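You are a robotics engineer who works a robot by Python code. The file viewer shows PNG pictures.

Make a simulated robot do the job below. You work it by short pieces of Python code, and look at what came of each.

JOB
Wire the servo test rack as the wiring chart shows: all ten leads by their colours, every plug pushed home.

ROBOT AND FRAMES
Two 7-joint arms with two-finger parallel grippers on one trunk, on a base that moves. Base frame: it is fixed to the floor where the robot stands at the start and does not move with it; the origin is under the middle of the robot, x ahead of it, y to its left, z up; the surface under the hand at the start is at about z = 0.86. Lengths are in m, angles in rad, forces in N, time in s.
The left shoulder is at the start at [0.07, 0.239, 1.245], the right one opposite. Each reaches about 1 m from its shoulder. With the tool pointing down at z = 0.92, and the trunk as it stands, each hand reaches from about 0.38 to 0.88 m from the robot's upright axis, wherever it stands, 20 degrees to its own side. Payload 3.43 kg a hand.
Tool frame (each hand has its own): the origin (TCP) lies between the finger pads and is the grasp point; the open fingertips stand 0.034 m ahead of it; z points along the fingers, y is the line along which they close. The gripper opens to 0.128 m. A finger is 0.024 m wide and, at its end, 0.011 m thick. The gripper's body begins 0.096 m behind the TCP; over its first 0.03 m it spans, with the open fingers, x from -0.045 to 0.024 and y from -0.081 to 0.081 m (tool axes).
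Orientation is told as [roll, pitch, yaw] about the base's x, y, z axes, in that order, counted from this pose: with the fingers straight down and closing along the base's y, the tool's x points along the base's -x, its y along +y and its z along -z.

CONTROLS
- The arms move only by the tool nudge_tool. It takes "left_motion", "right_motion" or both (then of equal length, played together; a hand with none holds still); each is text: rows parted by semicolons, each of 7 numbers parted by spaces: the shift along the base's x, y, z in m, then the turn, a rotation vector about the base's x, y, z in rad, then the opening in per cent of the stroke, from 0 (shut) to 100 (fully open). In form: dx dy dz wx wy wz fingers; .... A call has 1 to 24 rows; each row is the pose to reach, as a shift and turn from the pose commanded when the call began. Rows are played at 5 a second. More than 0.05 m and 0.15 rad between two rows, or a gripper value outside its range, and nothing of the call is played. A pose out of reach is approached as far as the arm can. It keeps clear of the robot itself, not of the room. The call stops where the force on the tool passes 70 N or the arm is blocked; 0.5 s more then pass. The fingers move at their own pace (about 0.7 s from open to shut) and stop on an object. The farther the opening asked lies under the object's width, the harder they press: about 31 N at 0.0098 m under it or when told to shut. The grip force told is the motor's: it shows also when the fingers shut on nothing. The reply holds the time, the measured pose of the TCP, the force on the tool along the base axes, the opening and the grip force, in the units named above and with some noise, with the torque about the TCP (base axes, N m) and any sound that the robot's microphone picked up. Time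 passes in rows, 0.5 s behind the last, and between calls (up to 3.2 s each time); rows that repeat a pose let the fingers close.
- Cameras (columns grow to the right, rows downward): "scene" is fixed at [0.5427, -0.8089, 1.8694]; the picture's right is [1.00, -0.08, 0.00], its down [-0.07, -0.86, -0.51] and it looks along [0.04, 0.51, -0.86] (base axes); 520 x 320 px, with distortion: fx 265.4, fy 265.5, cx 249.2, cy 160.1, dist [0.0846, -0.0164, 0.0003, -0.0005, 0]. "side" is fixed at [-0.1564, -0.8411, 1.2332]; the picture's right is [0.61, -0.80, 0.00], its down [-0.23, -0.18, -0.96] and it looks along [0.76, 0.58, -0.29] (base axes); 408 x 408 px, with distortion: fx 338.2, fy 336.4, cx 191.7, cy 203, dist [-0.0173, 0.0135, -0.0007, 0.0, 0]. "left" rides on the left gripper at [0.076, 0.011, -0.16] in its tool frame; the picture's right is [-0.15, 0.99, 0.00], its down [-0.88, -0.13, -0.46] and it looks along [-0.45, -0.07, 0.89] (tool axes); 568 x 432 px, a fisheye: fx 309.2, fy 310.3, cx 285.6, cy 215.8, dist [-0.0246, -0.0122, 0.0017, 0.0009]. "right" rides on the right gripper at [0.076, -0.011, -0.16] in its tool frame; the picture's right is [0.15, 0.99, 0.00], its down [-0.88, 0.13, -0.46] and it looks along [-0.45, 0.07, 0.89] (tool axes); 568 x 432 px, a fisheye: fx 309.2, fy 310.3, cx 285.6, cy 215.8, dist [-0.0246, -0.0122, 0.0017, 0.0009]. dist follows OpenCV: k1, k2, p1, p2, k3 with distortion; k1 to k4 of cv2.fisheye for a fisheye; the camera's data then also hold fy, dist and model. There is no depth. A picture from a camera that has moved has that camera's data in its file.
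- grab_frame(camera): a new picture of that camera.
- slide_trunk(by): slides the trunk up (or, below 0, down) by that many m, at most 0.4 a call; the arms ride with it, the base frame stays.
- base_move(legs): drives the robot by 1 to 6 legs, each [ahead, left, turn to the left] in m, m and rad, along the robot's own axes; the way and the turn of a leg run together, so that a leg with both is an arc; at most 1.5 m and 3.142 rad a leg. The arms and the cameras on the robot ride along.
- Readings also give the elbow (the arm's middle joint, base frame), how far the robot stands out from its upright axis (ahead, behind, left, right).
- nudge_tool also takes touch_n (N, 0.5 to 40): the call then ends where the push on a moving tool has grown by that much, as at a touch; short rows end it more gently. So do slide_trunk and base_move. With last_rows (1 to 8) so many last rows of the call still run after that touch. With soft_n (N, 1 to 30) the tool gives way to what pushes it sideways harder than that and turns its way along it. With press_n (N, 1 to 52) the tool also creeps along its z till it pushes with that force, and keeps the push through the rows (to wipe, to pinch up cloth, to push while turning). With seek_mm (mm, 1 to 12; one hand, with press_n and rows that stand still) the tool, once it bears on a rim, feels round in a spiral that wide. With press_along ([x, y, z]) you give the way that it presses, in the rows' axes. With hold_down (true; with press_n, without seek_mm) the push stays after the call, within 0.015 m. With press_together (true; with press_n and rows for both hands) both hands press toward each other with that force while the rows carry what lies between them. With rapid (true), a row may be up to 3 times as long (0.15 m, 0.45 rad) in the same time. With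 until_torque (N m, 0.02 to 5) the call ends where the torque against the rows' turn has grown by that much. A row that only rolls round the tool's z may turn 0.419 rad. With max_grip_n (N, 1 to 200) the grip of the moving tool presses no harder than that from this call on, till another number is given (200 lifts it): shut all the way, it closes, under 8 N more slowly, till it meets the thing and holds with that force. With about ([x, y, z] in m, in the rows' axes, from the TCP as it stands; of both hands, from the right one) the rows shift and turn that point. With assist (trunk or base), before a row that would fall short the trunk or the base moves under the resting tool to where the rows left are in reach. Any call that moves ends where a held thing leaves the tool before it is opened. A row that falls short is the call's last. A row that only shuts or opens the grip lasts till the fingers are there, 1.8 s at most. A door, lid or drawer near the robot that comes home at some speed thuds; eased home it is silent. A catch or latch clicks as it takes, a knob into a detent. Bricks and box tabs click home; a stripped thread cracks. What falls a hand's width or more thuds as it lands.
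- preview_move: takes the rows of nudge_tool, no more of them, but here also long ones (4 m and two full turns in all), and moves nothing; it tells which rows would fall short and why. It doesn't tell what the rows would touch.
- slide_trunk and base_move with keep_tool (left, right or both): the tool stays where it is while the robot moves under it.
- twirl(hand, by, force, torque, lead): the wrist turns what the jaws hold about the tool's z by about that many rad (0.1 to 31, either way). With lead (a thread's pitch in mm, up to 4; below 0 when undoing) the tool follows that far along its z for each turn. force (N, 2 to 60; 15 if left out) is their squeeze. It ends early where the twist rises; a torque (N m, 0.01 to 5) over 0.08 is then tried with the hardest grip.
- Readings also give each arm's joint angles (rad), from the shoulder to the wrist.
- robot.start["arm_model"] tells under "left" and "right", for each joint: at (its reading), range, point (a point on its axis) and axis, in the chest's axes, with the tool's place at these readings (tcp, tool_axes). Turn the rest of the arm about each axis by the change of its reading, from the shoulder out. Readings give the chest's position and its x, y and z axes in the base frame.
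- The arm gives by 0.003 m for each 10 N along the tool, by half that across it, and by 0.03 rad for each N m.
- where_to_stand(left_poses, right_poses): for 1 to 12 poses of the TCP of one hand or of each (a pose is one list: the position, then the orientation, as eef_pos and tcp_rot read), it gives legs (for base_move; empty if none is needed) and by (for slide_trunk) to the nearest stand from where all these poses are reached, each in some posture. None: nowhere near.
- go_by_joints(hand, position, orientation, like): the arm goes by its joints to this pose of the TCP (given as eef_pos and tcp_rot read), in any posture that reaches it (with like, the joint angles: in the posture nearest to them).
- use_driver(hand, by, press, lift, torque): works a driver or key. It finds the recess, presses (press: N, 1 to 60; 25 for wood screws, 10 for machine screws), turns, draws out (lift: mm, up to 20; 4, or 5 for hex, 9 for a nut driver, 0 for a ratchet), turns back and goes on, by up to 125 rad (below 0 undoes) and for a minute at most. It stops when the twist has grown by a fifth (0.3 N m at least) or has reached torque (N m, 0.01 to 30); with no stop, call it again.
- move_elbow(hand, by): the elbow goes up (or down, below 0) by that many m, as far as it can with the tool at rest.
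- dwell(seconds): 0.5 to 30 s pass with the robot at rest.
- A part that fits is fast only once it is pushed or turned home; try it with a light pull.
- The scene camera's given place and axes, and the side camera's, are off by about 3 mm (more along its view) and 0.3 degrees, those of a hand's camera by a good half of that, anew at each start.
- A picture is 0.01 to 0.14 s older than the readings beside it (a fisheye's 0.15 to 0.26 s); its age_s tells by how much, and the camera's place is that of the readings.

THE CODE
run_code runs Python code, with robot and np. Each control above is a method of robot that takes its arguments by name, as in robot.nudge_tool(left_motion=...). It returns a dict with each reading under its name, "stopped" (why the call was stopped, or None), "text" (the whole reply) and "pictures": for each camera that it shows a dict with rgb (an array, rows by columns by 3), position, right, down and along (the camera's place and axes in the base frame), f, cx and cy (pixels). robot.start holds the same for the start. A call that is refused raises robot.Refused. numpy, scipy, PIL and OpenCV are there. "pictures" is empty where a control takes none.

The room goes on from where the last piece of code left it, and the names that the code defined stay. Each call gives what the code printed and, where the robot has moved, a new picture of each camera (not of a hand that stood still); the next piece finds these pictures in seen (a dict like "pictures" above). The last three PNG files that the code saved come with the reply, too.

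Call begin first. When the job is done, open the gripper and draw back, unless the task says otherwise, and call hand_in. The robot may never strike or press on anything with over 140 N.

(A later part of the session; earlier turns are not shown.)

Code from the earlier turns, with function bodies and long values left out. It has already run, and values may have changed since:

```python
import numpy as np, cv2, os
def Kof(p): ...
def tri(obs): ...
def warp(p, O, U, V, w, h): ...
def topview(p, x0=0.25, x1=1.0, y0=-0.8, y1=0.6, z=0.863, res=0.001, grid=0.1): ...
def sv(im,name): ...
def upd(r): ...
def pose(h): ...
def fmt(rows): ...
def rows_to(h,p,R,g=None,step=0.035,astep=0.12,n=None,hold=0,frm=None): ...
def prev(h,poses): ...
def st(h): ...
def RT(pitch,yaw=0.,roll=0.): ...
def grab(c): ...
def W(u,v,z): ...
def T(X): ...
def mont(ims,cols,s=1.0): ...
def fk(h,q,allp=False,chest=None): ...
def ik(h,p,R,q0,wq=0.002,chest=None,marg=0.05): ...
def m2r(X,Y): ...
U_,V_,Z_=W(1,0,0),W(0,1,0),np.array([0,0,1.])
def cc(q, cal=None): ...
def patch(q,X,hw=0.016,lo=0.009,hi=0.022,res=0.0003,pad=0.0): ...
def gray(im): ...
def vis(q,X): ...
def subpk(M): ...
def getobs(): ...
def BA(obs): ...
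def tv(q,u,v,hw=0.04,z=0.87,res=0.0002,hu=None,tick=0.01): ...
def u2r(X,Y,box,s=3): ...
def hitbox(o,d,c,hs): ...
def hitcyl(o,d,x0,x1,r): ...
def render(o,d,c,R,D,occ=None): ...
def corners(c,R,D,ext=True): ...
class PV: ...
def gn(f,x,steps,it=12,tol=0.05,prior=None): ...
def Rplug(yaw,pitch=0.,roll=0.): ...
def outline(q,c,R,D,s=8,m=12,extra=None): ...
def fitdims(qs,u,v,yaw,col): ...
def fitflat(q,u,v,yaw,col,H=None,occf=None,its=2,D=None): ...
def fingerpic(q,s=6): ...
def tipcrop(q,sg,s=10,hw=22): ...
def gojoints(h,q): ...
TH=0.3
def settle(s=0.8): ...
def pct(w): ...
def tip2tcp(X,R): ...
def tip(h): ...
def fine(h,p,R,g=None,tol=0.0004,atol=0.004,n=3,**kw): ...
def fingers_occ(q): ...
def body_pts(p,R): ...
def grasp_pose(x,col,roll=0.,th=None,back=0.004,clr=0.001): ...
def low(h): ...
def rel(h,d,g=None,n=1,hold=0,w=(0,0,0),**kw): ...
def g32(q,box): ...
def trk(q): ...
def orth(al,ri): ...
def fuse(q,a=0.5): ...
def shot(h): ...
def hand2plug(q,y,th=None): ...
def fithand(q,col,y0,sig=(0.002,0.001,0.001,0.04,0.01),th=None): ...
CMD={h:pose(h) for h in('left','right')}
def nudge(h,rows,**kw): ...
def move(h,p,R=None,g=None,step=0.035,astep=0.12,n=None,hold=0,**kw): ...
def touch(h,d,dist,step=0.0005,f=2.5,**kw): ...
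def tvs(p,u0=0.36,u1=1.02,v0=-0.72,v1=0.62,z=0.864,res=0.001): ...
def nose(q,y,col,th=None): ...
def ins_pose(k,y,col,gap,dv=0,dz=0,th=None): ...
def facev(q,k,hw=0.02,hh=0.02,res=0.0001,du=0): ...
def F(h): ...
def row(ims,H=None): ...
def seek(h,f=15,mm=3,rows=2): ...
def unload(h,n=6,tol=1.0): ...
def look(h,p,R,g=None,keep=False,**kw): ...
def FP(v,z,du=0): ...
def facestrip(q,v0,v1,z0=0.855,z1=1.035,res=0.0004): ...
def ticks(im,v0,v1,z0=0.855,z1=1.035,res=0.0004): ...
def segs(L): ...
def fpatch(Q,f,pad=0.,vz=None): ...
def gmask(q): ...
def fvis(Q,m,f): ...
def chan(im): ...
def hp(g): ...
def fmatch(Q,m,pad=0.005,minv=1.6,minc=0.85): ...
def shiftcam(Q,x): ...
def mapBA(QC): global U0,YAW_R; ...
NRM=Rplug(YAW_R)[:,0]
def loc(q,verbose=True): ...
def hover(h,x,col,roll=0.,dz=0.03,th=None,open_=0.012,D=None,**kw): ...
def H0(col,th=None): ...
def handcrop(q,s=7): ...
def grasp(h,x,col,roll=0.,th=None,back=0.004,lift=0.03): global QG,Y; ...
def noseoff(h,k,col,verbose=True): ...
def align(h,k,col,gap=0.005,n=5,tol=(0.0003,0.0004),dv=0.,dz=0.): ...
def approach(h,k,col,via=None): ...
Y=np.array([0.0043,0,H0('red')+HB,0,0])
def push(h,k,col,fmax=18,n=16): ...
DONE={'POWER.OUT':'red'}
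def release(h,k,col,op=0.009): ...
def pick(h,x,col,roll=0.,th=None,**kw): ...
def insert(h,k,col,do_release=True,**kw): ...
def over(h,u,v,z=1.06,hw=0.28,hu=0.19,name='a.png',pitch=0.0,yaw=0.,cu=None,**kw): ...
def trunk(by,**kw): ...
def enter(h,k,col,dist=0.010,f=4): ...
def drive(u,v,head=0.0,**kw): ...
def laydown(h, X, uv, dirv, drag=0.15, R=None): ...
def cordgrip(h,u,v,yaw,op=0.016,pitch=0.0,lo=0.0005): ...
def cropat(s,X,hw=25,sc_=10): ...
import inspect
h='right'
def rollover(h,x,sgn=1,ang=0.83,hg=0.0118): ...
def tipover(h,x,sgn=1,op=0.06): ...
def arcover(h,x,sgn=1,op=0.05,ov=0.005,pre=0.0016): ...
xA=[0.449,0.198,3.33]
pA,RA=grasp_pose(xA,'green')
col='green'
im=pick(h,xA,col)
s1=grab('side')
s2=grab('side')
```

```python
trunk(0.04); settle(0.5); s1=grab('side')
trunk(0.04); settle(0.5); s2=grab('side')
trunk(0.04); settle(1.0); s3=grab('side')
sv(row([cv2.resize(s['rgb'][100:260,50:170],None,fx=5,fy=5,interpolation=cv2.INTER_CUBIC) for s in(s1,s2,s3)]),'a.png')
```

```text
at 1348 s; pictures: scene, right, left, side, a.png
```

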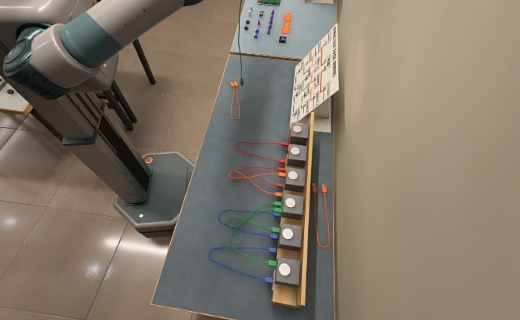

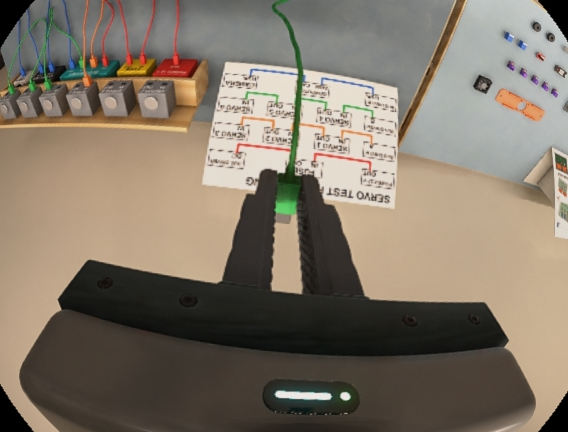

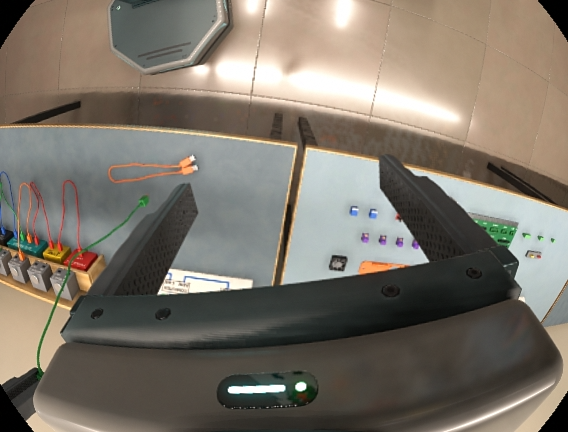

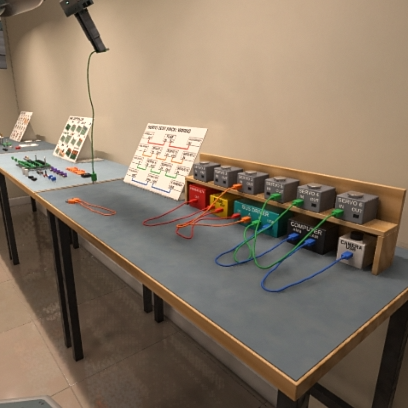

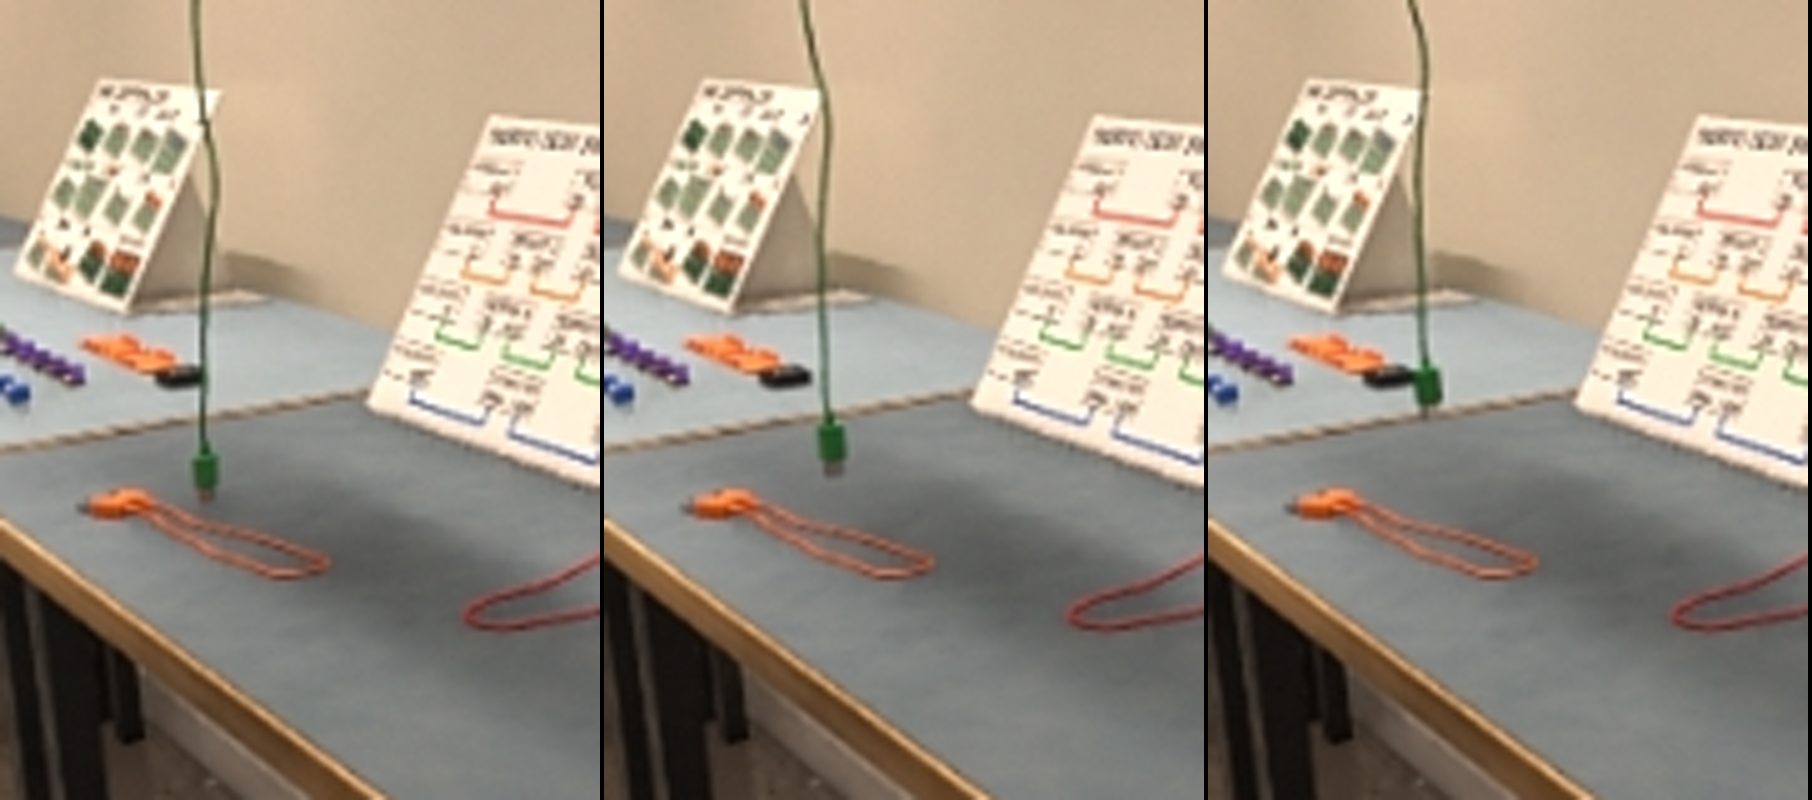

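```python
z=CMD[h][0][2]; print(T(CMD[h][0]))
print(prev(h,[(W(0.54,0.05,z),CMD[h][1]),(W(0.54,-0.16,z),CMD[h][1]),(W(0.6,-0.32,z-0.05),CMD[h][1])]))
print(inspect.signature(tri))
```

```text
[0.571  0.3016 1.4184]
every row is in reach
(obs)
at 1348 s; pictures: scene, side
```

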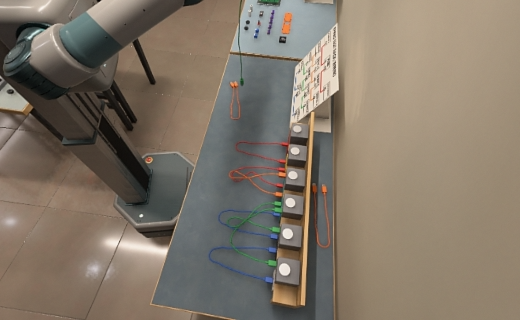

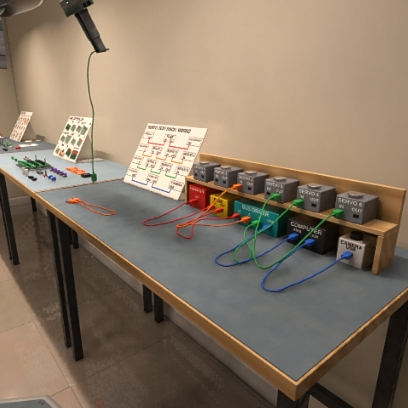

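```python
move(h,W(0.535,-0.17,z),step=0.01,hold=2); settle(3)
s1=grab('side'); s2=grab('scene')
Xh=T(CMD[h][0])+np.array([-0.045,0,-0.457]); print(Xh)
sv(row([cropat(s1,W(*Xh)),cropat(s2,W(*Xh))]),'a.png')
```

```text
[ 0.4899 -0.1704  0.9617]
crop origin [133 187]
crop origin [186 140]
at 1363 s; pictures: scene, right, side, a.png
```

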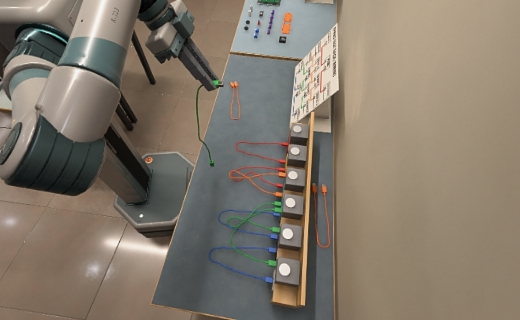

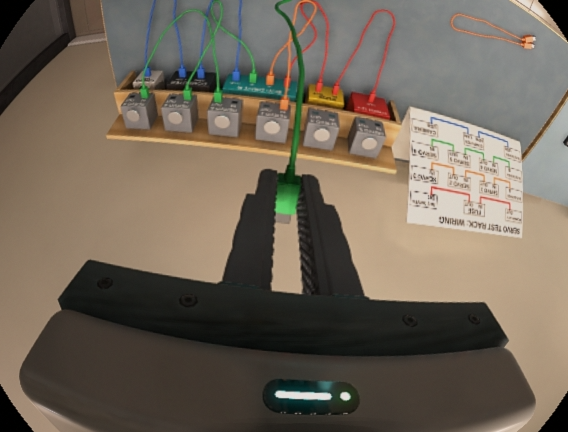

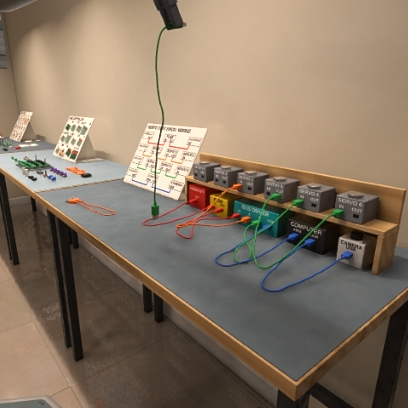

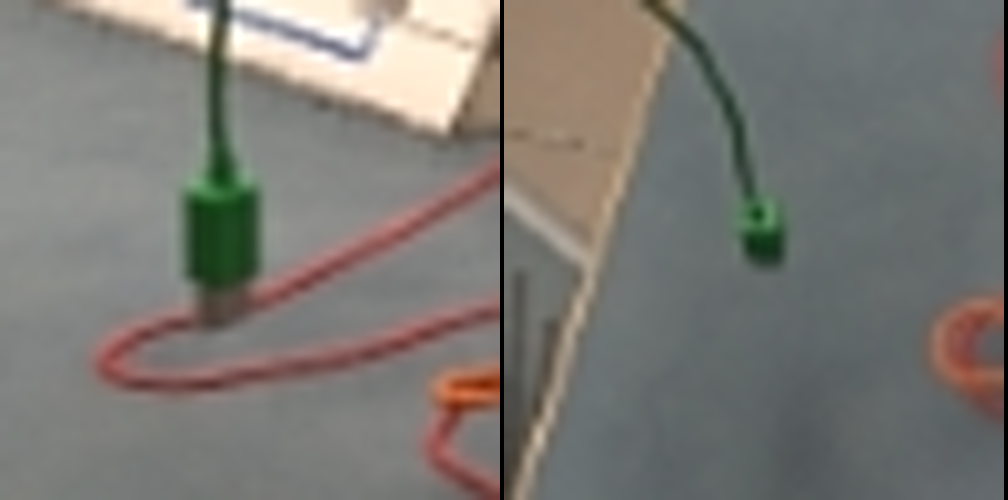

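```python
X,e=tri([(s1,np.array([[133+21.7,187+23.2]])),(s2,np.array([[186+25.4,140+23.0]]))]); print(T(X),e)
R1=RT(0.5,-1.1)
print(prev(h,[(W(0.50,-0.21,z),R1),(W(0.50,-0.21,z-0.08),R1),(W(0.58,-0.36,z-0.13),R1)]))
R2=RT(0.3,-1.1)
print(prev(h,[(W(0.50,-0.21,z),R2),(W(0.50,-0.21,z-0.08),R2),(W(0.58,-0.36,z-0.13),R2)]))
```

```text
[ 0.4872 -0.1603  0.9632] [0.0004299476458049041, 0.0004299476458049095]
every row is in reach
every row is in reach
at 1363 s; pictures: scene, side
```

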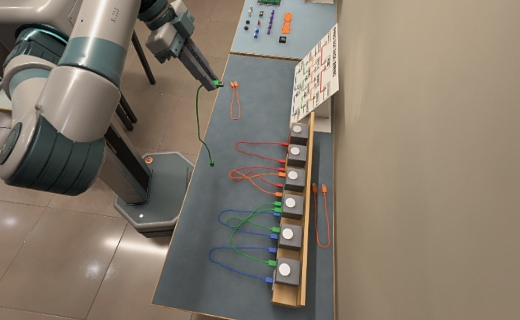

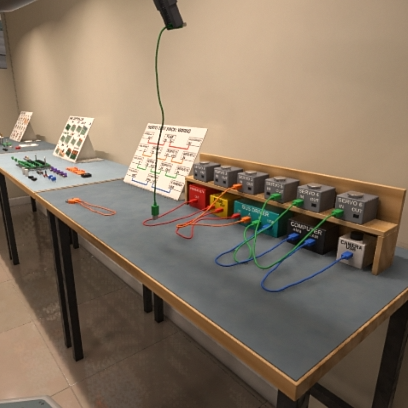

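```python
move(h,W(0.495,-0.205,z),R1,step=0.006,astep=0.06,hold=2); settle(3)
s1=grab('side'); s2=grab('scene')
Xh=np.array([0.482,-0.158,0.963])
sv(row([cropat(s1,W(*Xh)),cropat(s2,W(*Xh))]),'a.png')
```

```text
crop origin [128 186]
crop origin [185 137]
at 1371 s; pictures: scene, right, side, a.png
```

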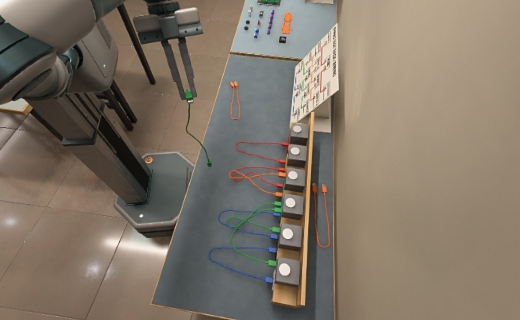

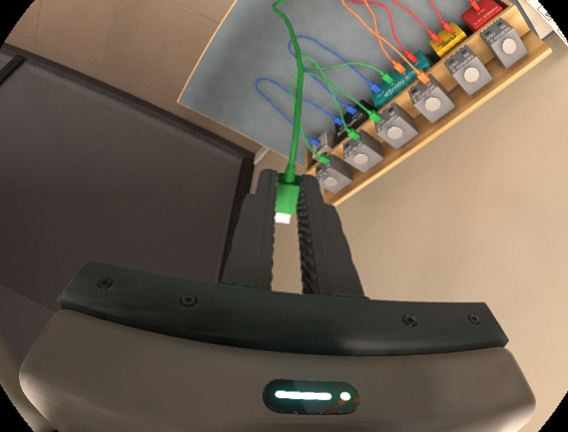

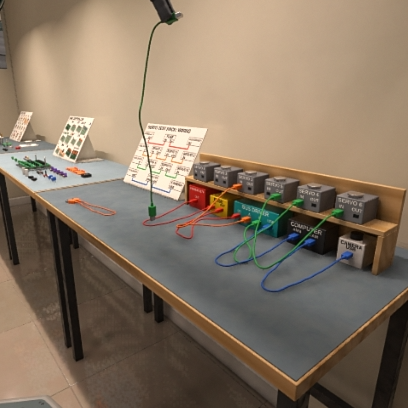

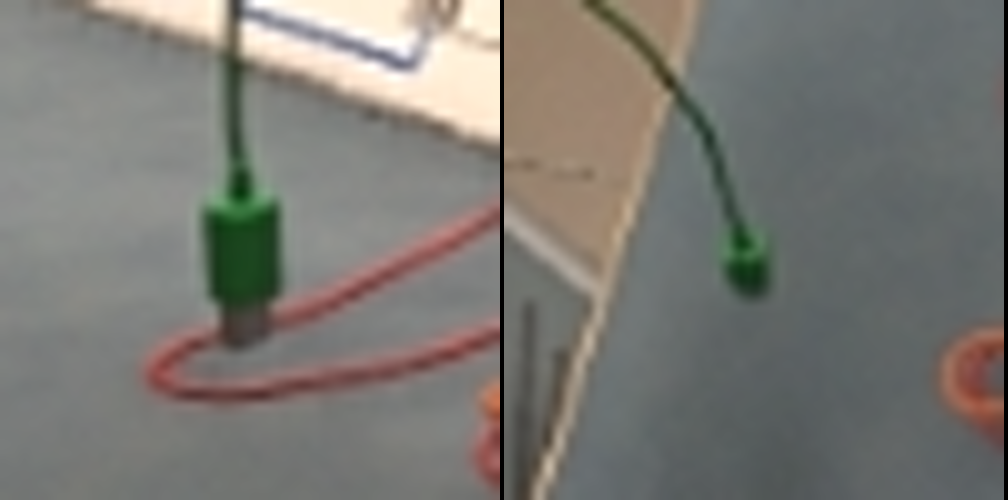

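```python
X,e=tri([(s1,np.array([[128+23.8,186+25.0]])),(s2,np.array([[185+23.8,137+26.3]]))]); X=T(X); print(X,e)
dz=laydown(h,X,(0.475,-0.16),(0.42,-0.9),drag=0.17); print(dz)
trunk(-(0.12-dz))
print(T(CMD[h][0]))
```

```text
[ 0.4772 -0.1632  0.9637] [0.0008871539772819491, 0.0008871539772820155]
0.07965130672480059
[ 0.5628 -0.3561  1.2519]
at 1385 s; pictures: scene, right, left, side
```

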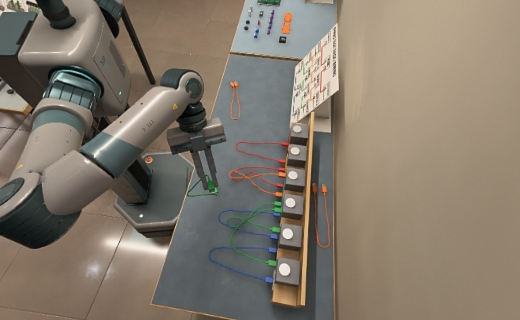

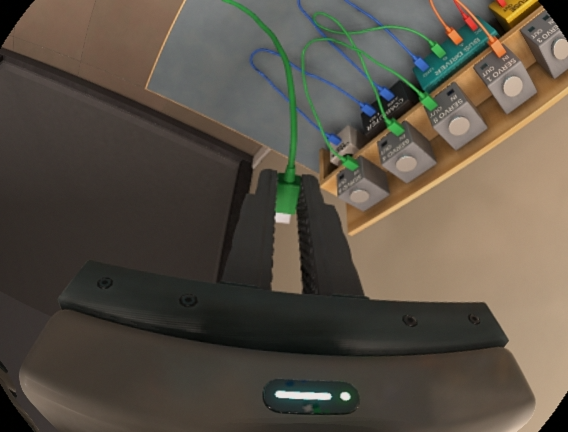

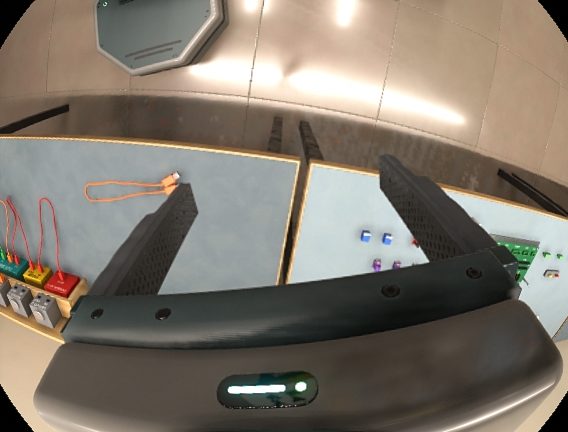

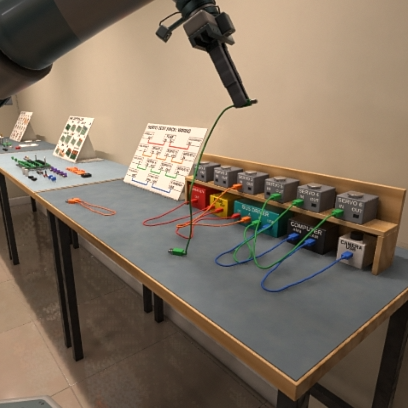

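```python
k='S4.OUT'
move(h,W(0.61,-0.40,1.16),RT(0.4,-0.7),step=0.01,astep=0.08)
move(h,W(0.67,-0.423,1.07),RT(TH,0),step=0.01,astep=0.08)
approach(h,k,col)
sv(insert(h,k,col,tol=(0.0004,0.0005)),'b.png')
if k in DONE: rel(h,0.03*Z_-0.04*NRM,n=3)
```

```text
loc n=23 rms=0.10 tip shift mm [-0.5 -0.2  0.7] sd [0.06 0.06 0.06]
  nose mm [-12.11   0.42   0.15] ang [-0.002 -0.    -0.001] F [-0.1 -0.1  0.2]
loc n=24 rms=0.10 tip shift mm [-0.6 -0.2  0.1] sd [0.06 0.05 0.06]
  nose mm [-5.1  -0.53 -0.36] ang [-0.003  0.    -0.001] F [ 0.2 -0.1 -0.2]
loc n=24 rms=0.10 tip shift mm [-0.5 -0.3 -0. ] sd [0.06 0.05 0.06]
  nose mm [-5.11 -0.61 -0.39] ang [-0.003  0.001 -0.002] F [ 0.  0. -0.]
loc n=24 rms=0.10 tip shift mm [-0.4  0.2  1.2] sd [0.06 0.05 0.06]
  nose mm [-5.15  0.32 -0.56] ang [-0.003  0.    -0.001] F [-0.2  0.  -0.4]
loc n=25 rms=0.10 tip shift mm [-1.  -0.3  0.2] sd [0.06 0.05 0.06]
  nose mm [-5.04  0.23  0.33] ang [-0.003 -0.    -0.002] F [ 0.4 -0.1 -0.2]
enter stopped: False None
loc n=24 rms=0.11 tip shift mm [-1.  -0.3  0.6] sd [0.05 0.05 0.05]
  nose mm [ 4.3  -0.15 -0.58] ang [-0.003  0.006 -0.002] F [-2.8 -0.2 -2.8]
  push 0 [ 5.9 -0.2 -0.6] [-3.5 -0.1 -2.7]
  push 1 [ 9.7 -0.7 -0.7] [-3.7 -0.2 -2.9]
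  push 2 [10.2 -0.7 -0.7] [-5.1  0.1 -2.2]
  push 3 [ 9.7  0.1 -1.9] [-7.3  0.1 -2. ]
  push 4 [10.8 -0.1 -0. ] [-8.9  0.9 -1.9]
  push 5 [13.2 -0.3 -1.7] [-8.7 -0.8 -1.5]
>> heard: snap
  push 6 [13.6  0.5 -1.4] [-7.6 -0.  -1.3]
  push 7 [14.4 -0.4 -0.2] [-8.7  0.4 -0.8]
  push 8 [14.5 -0.3 -0.1] [-12.4   0.9  -0.8]
  push 9 [14.6 -0.3 -0.1] [-16.1   1.1  -0.3]
loc n=22 rms=0.11 tip shift mm [-1.   0.   0.3] sd [0.05 0.04 0.05]
  nose mm [13.94 -0.18 -0.74] ang [-0.     0.018 -0.001] F [-16.1   1.1  -0.3]
loc n=24 rms=0.12 tip shift mm [-0.8 -0.4 -0. ] sd [0.05 0.04 0.05]
  nose mm [13.92 -0.19 -0.62] ang [ 0.001 -0.002 -0.001] F [0.2 0.8 0.6]
  pull [ 2.6  0.6 -0.1] gave 0.02 mm
  rest [-2.1  0.7  0.2]
  open 0.0238 [-0.4 -0.   0.1]
at 1426 s; pictures: scene, right, side, b.png
```

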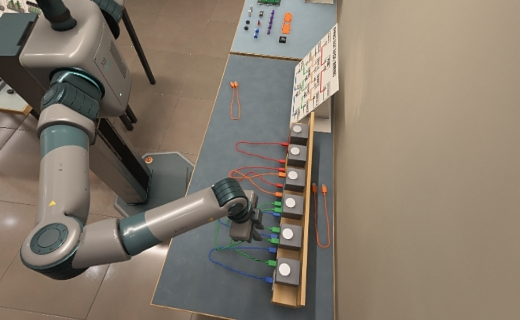

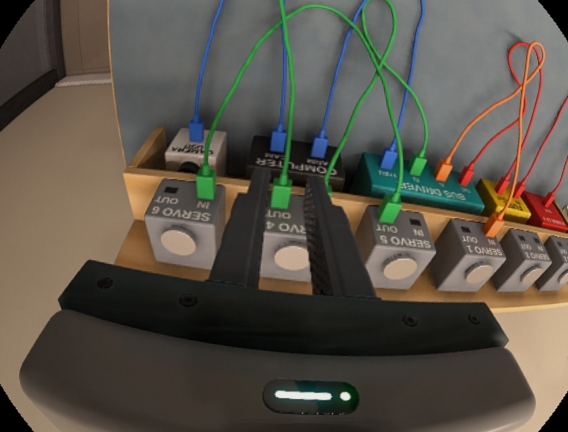

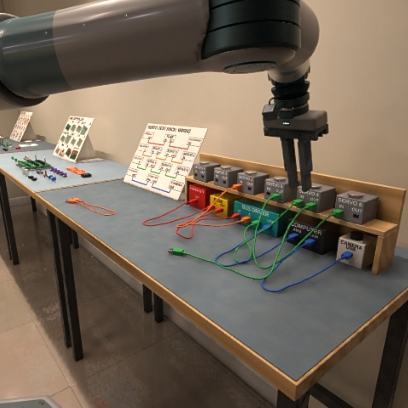

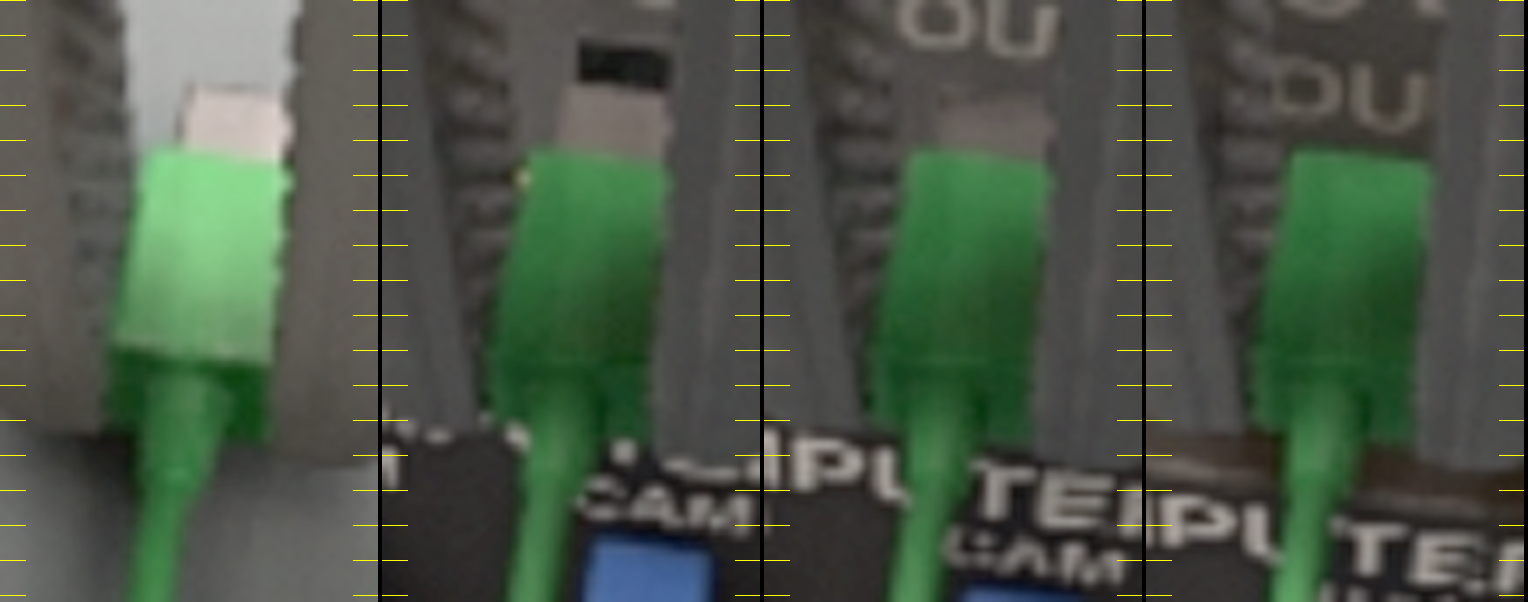

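```python
q=over(h,0.56,-0.27,z=1.04,hw=0.2,hu=0.14,cu=0.54)
q=look(h,W(0.52,-0.21,0.96),RT(0,0),g=100)
sv(tv(q,0.50,-0.21,0.06,z=0.868,res=0.00015,hu=0.05),'b.png')
```

```text
at 1432 s; pictures: scene, right, side, a.png, b.png
```

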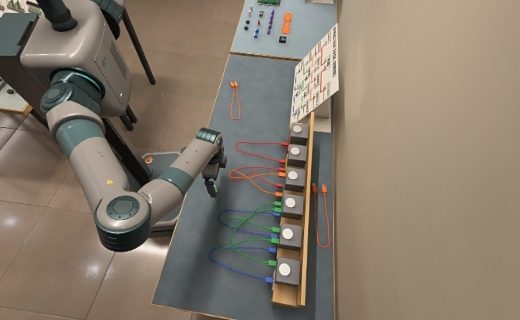

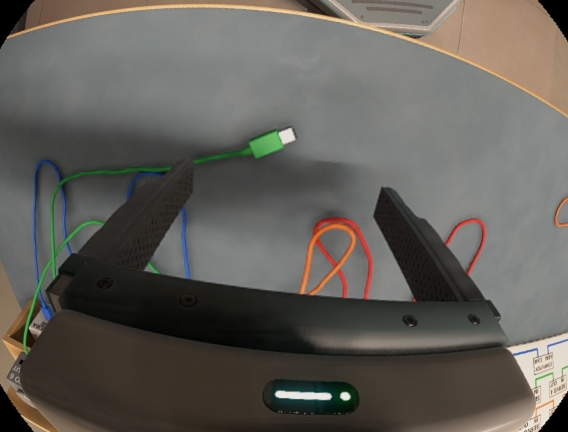

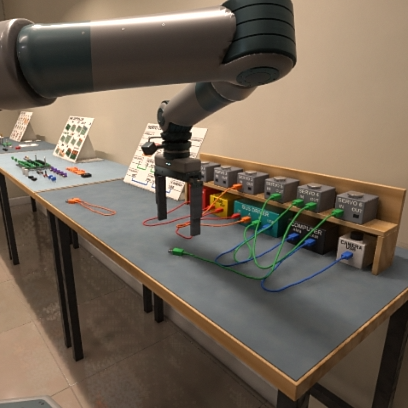

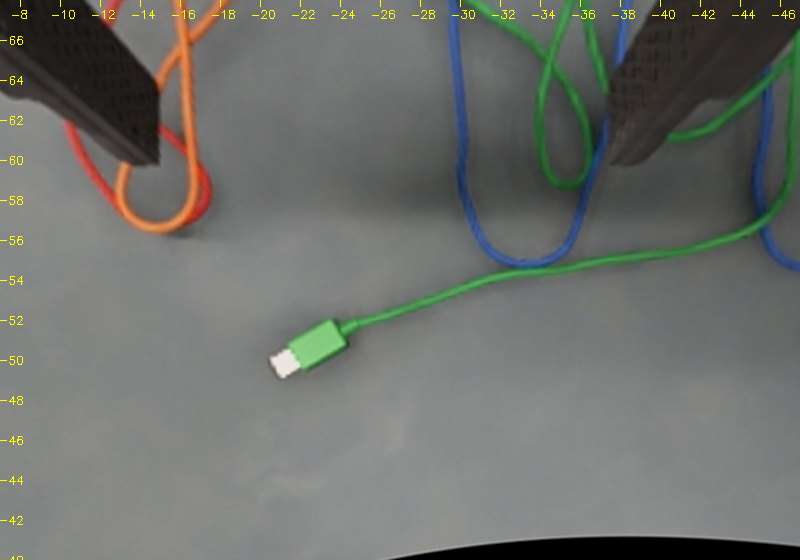

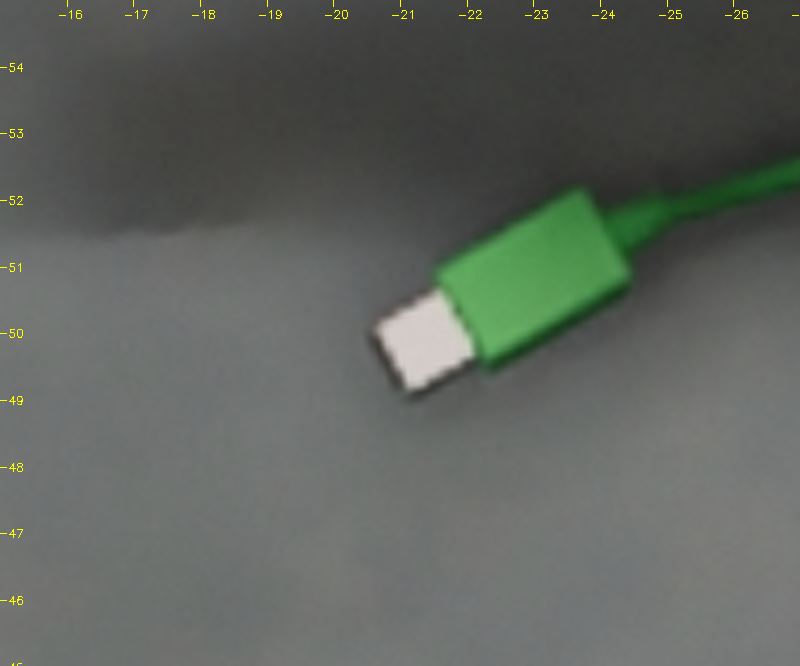

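```python
k='S5.IN'
move(h,W(0.51,-0.24,1.0),RT(TH,2.1),g=pct(0.027))
im=pick(h,[0.508,-0.23,2.1],col); sv(im,'a.png'); Y[2]+=0.0002
move(h,W(0.53,-0.24,1.0),RT(TH,1.5),step=0.012)
move(h,W(0.67,-0.28,1.06),RT(TH,0),step=0.012)
approach(h,k,col)
sv(insert(h,k,col,tol=(0.0004,0.0005)),'b.png')
if k in DONE: rel(h,0.03*Z_-0.04*NRM,n=3)
```

```text
plug [ 0.5081 -0.2287  2.0767] rms 3.3 shift [ 0.0001  0.0013 -0.0233]
plug [ 0.508  -0.2297  2.0848] rms 3.5 shift [-0.0001 -0.001   0.0081]
touch: True low 0.8607
width 0.0149 F [-0.1 -0.2 -0.2] low 0.8609
on table [ 0.0056  0.0002  0.002  -0.      0.0018] rms 4.4
loc n=35 rms=0.09 tip shift mm [-1.1 -0.4  0.6] sd [0.03 0.05 0.04]
  nose mm [-11.48   0.47   0.13] ang [-0.001 -0.002  0.001] F [-0.2  0.3 -0.1]
loc n=34 rms=0.10 tip shift mm [-1.1  0.4  0.6] sd [0.03 0.05 0.04]
  nose mm [-5.59 -0.1  -0.47] ang [-0.001 -0.002  0.001] F [ 0.2 -0.3  0.1]
enter stopped: False None
loc n=35 rms=0.10 tip shift mm [-0.1 -0.4 -0.2] sd [0.03 0.04 0.03]
  nose mm [ 3.37 -0.2  -0.04] ang [-0.002  0.001 -0.001] F [-3.2 -0.2  0.7]
  push 0 [ 4.2  0.5 -0.4] [-4.4  0.4  2.3]
  push 1 [ 6.4  1.6 -0.8] [-3.3  0.1  1.2]
  push 2 [ 6.9  0.4 -0.9] [-5.2 -0.3  2.6]
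  push 3 [ 7.2  0.3 -0.8] [-6.3  0.1  1.3]
  push 4 [ 8.7 -0.4 -0.4] [-8.7  0.7  2.6]
  push 5 [ 8.8 -0.1  0.7] [-10.1  -0.3   3. ]
>> heard: snap
  push 6 [12.5  0.5 -1.8] [-7.8 -0.4  3.2]
  push 7 [12.7  0.5 -1.9] [-8.6 -0.3  3.7]
  push 8 [12.9  0.6 -1.8] [-11.5  -0.8   3.7]
  push 9 [13.   0.7  0.7] [-16.2  -0.1   3.6]
loc n=34 rms=0.10 tip shift mm [ 0.1 -0.7 -0.3] sd [0.03 0.04 0.03]
  nose mm [12.71 -0.28 -0.16] ang [-0.002  0.013  0.001] F [-16.2  -0.1   3.6]
loc n=36 rms=0.10 tip shift mm [-1.2 -0.6 -0.4] sd [0.03 0.04 0.03]
  nose mm [12.68 -0.29 -0.03] ang [-0.001 -0.002  0.   ] F [0.7 0.1 0.1]
  pull [ 4.5 -0.1  0.1] gave 0.02 mm
  rest [ 0.3  1.  -0.3]
  open 0.0238 [ 0.1  0.5 -0.1]
at 1482 s; pictures: scene, right, side, a.png, b.png
```

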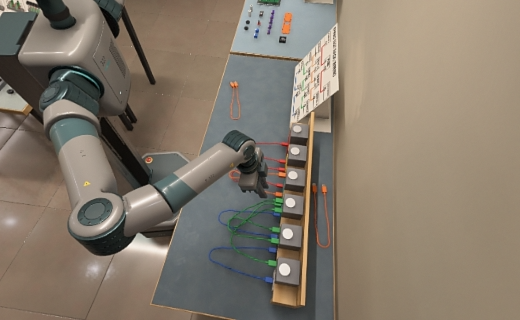

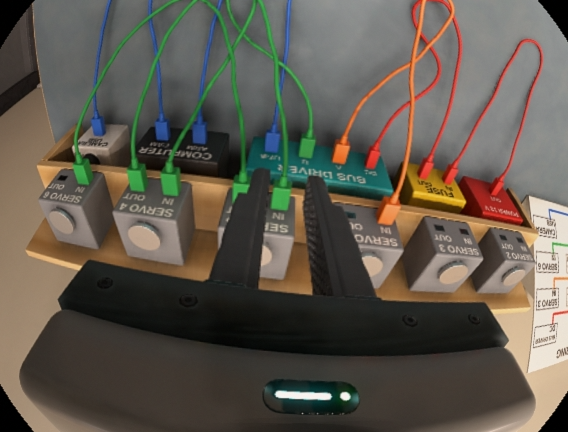

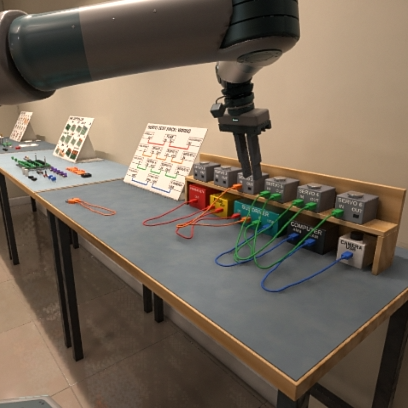

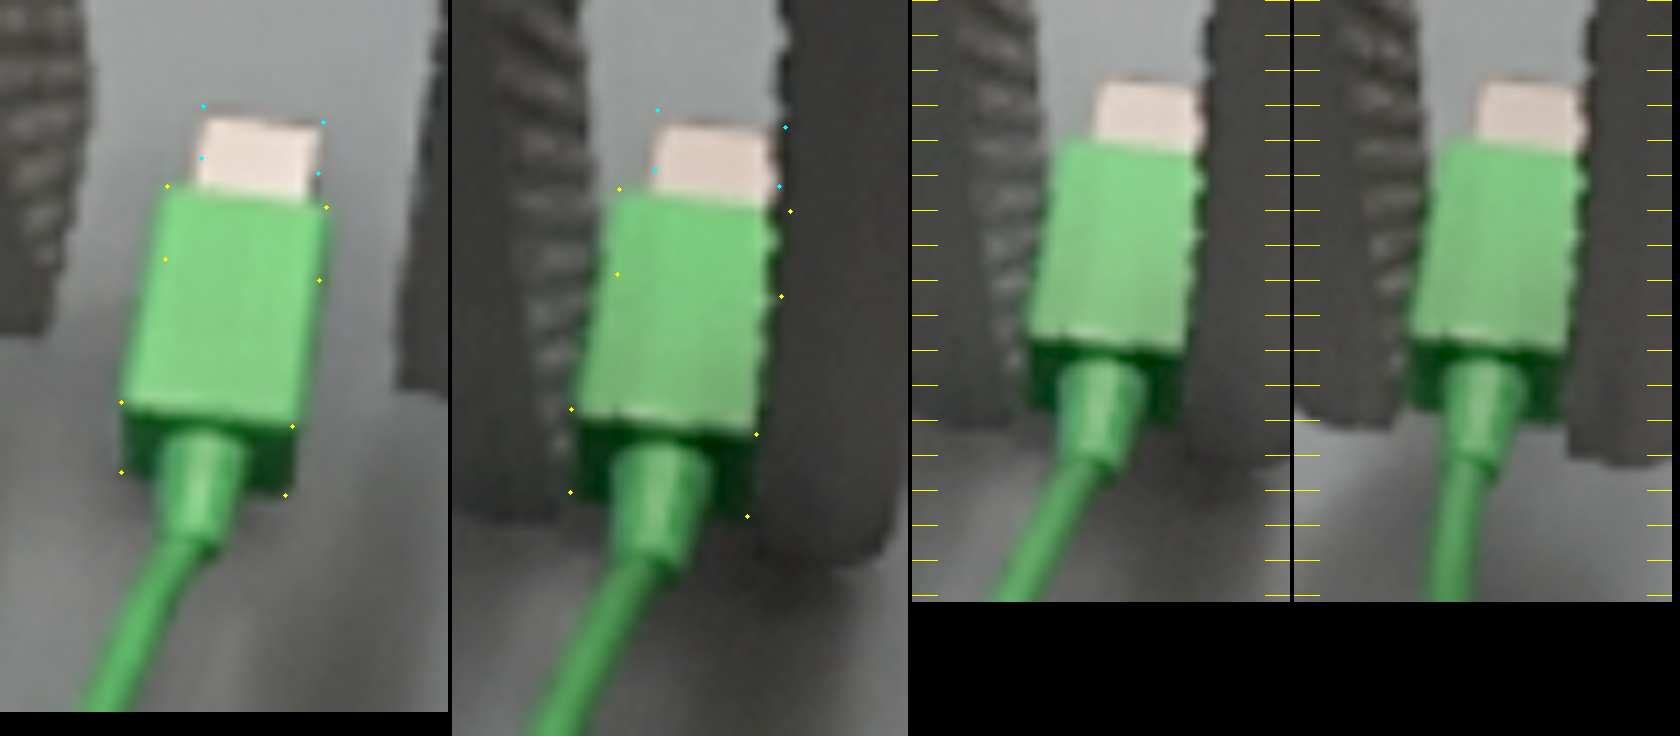

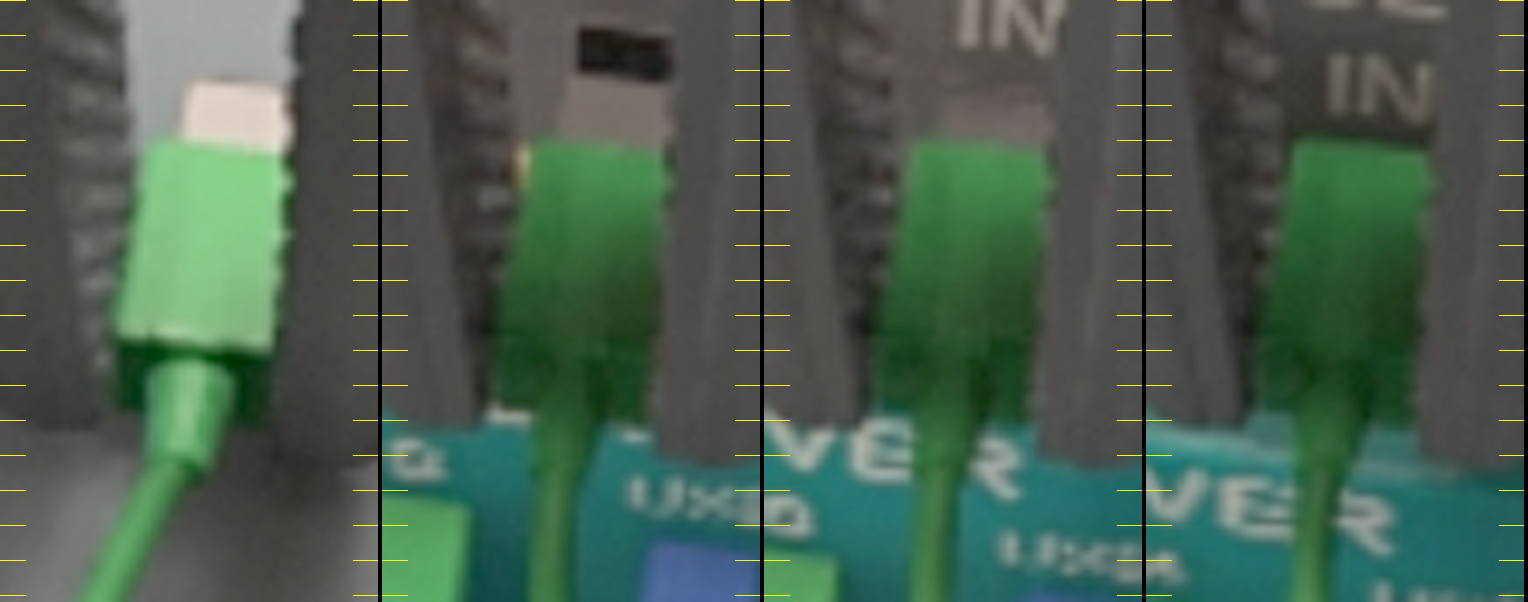

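```python
move(h,W(0.6,-0.2,1.1),RT(0.1,0))
move(h,W(0.55,0.0,1.1),RT(0,0))
drive(0,0.28)
q=over(h,0.53,0.3,z=1.02,hw=0.2,hu=0.12,cu=0.5)
```

```text
base uv [-0.0033  0.2782] heading 0.007
at 1490 s; pictures: scene, right, left, side, a.png
```

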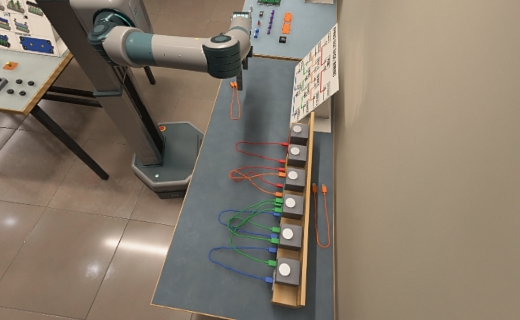

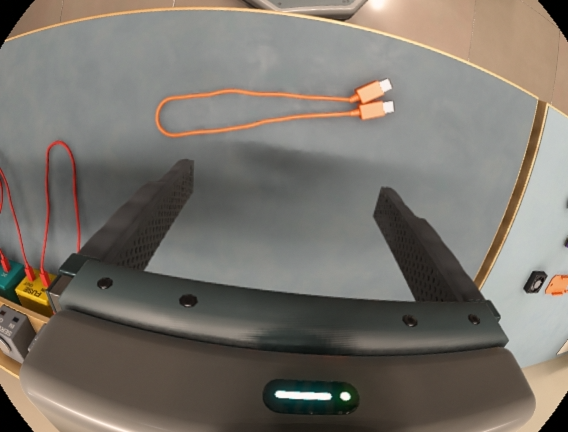

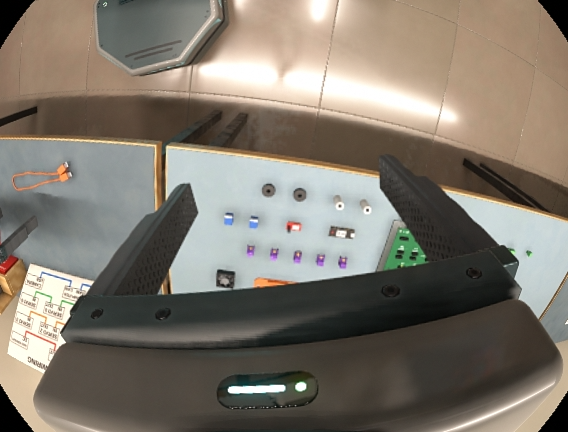

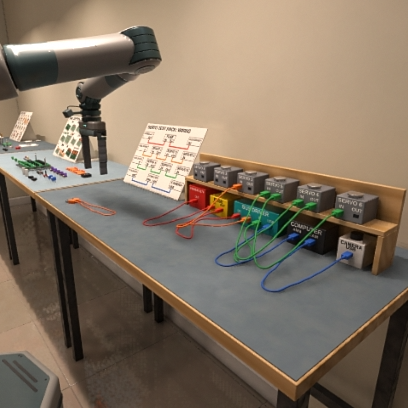

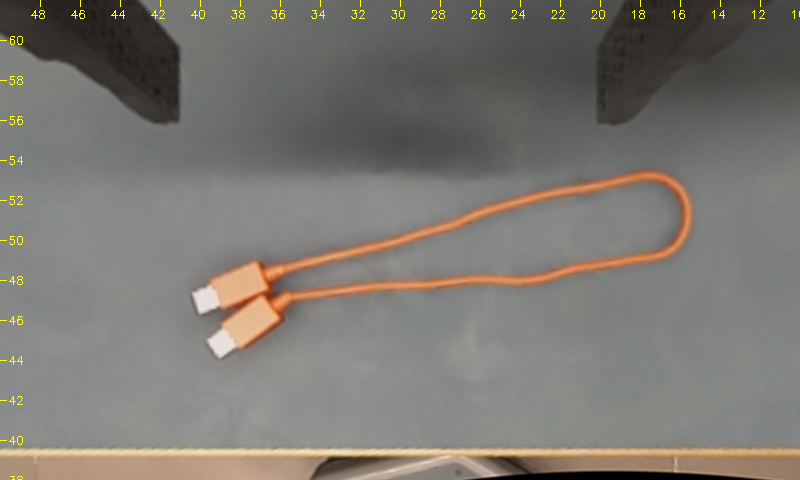

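```python
cordgrip(h,0.5,0.30,1.84,op=0.013)
z=CMD[h][0][2]
move(h,W(0.545,0.285,z),RT(0,1.62),step=0.006,astep=0.05,hold=2)
rel(h,[0,0,-0.003]); rel(h,[0,0,0],g=pct(0.02),hold=3); rel(h,[0,0,0.05],n=4)
q=over(h,0.55,0.3,z=1.02,hw=0.2,hu=0.12,cu=0.51)
```

```text
touch True low 0.8613
width 0.0026 30.8
at 1512 s; pictures: scene, right, side, a.png
```

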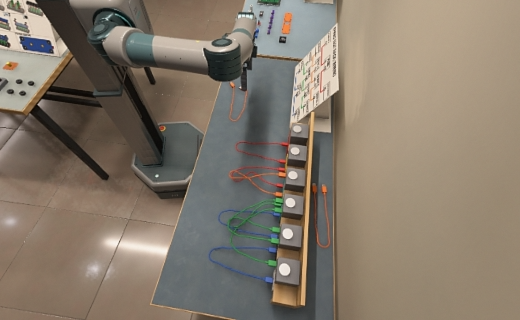

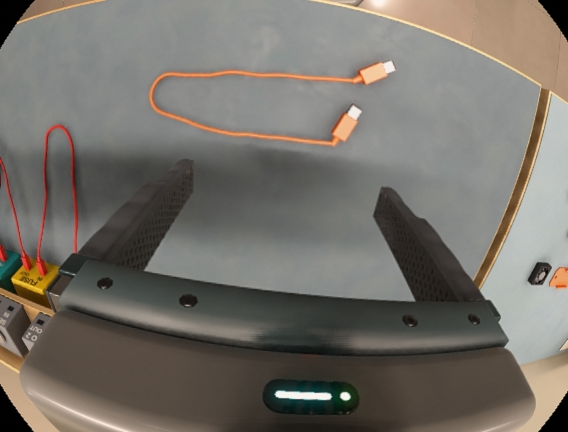

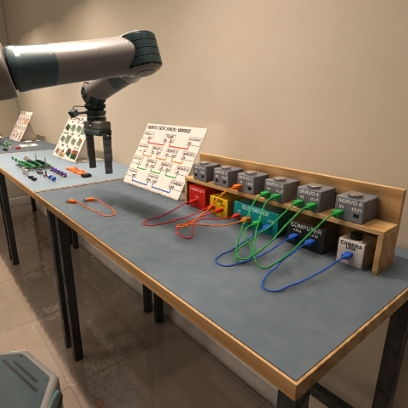

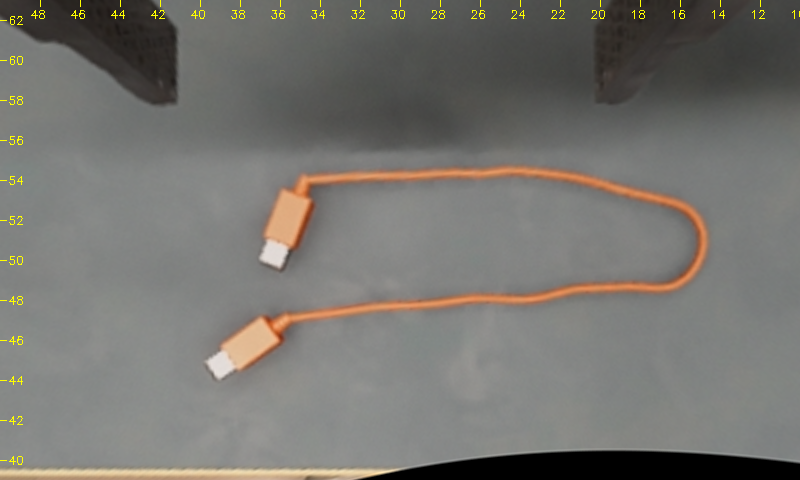

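```python
col='orange'; k='S2.OUT'
move(h,W(0.53,0.33,1.02),RT(0.1,1.4),g=pct(0.027))
move(h,W(0.53,0.35,1.0),RT(TH,2.8),g=pct(0.027))
im=pick(h,[0.521,0.356,2.8],col); sv(im,'a.png'); Y[2]+=0.0002
move(h,W(0.56,0.30,0.98),RT(TH,1.6),step=0.01,astep=0.1)
move(h,W(0.61,0.17,1.04),RT(TH,0.4),step=0.01,astep=0.1)
move(h,W(0.67,0.0,1.06),RT(TH,0),step=0.01,astep=0.1)
```

```text
plug [0.5196 0.3557 2.7486] rms 5.5 shift [-0.0014 -0.0003 -0.0514]
plug [0.5207 0.355  2.7502] rms 5.8 shift [ 0.0011 -0.0007  0.0015]
touch: True low 0.8600
width 0.015 F [-0.  -0.2 -0.1] low 0.8601
on table [ 0.0053  0.0003  0.002  -0.      0.0021] rms 5.6
at 1541 s; pictures: scene, right, side, a.png
```

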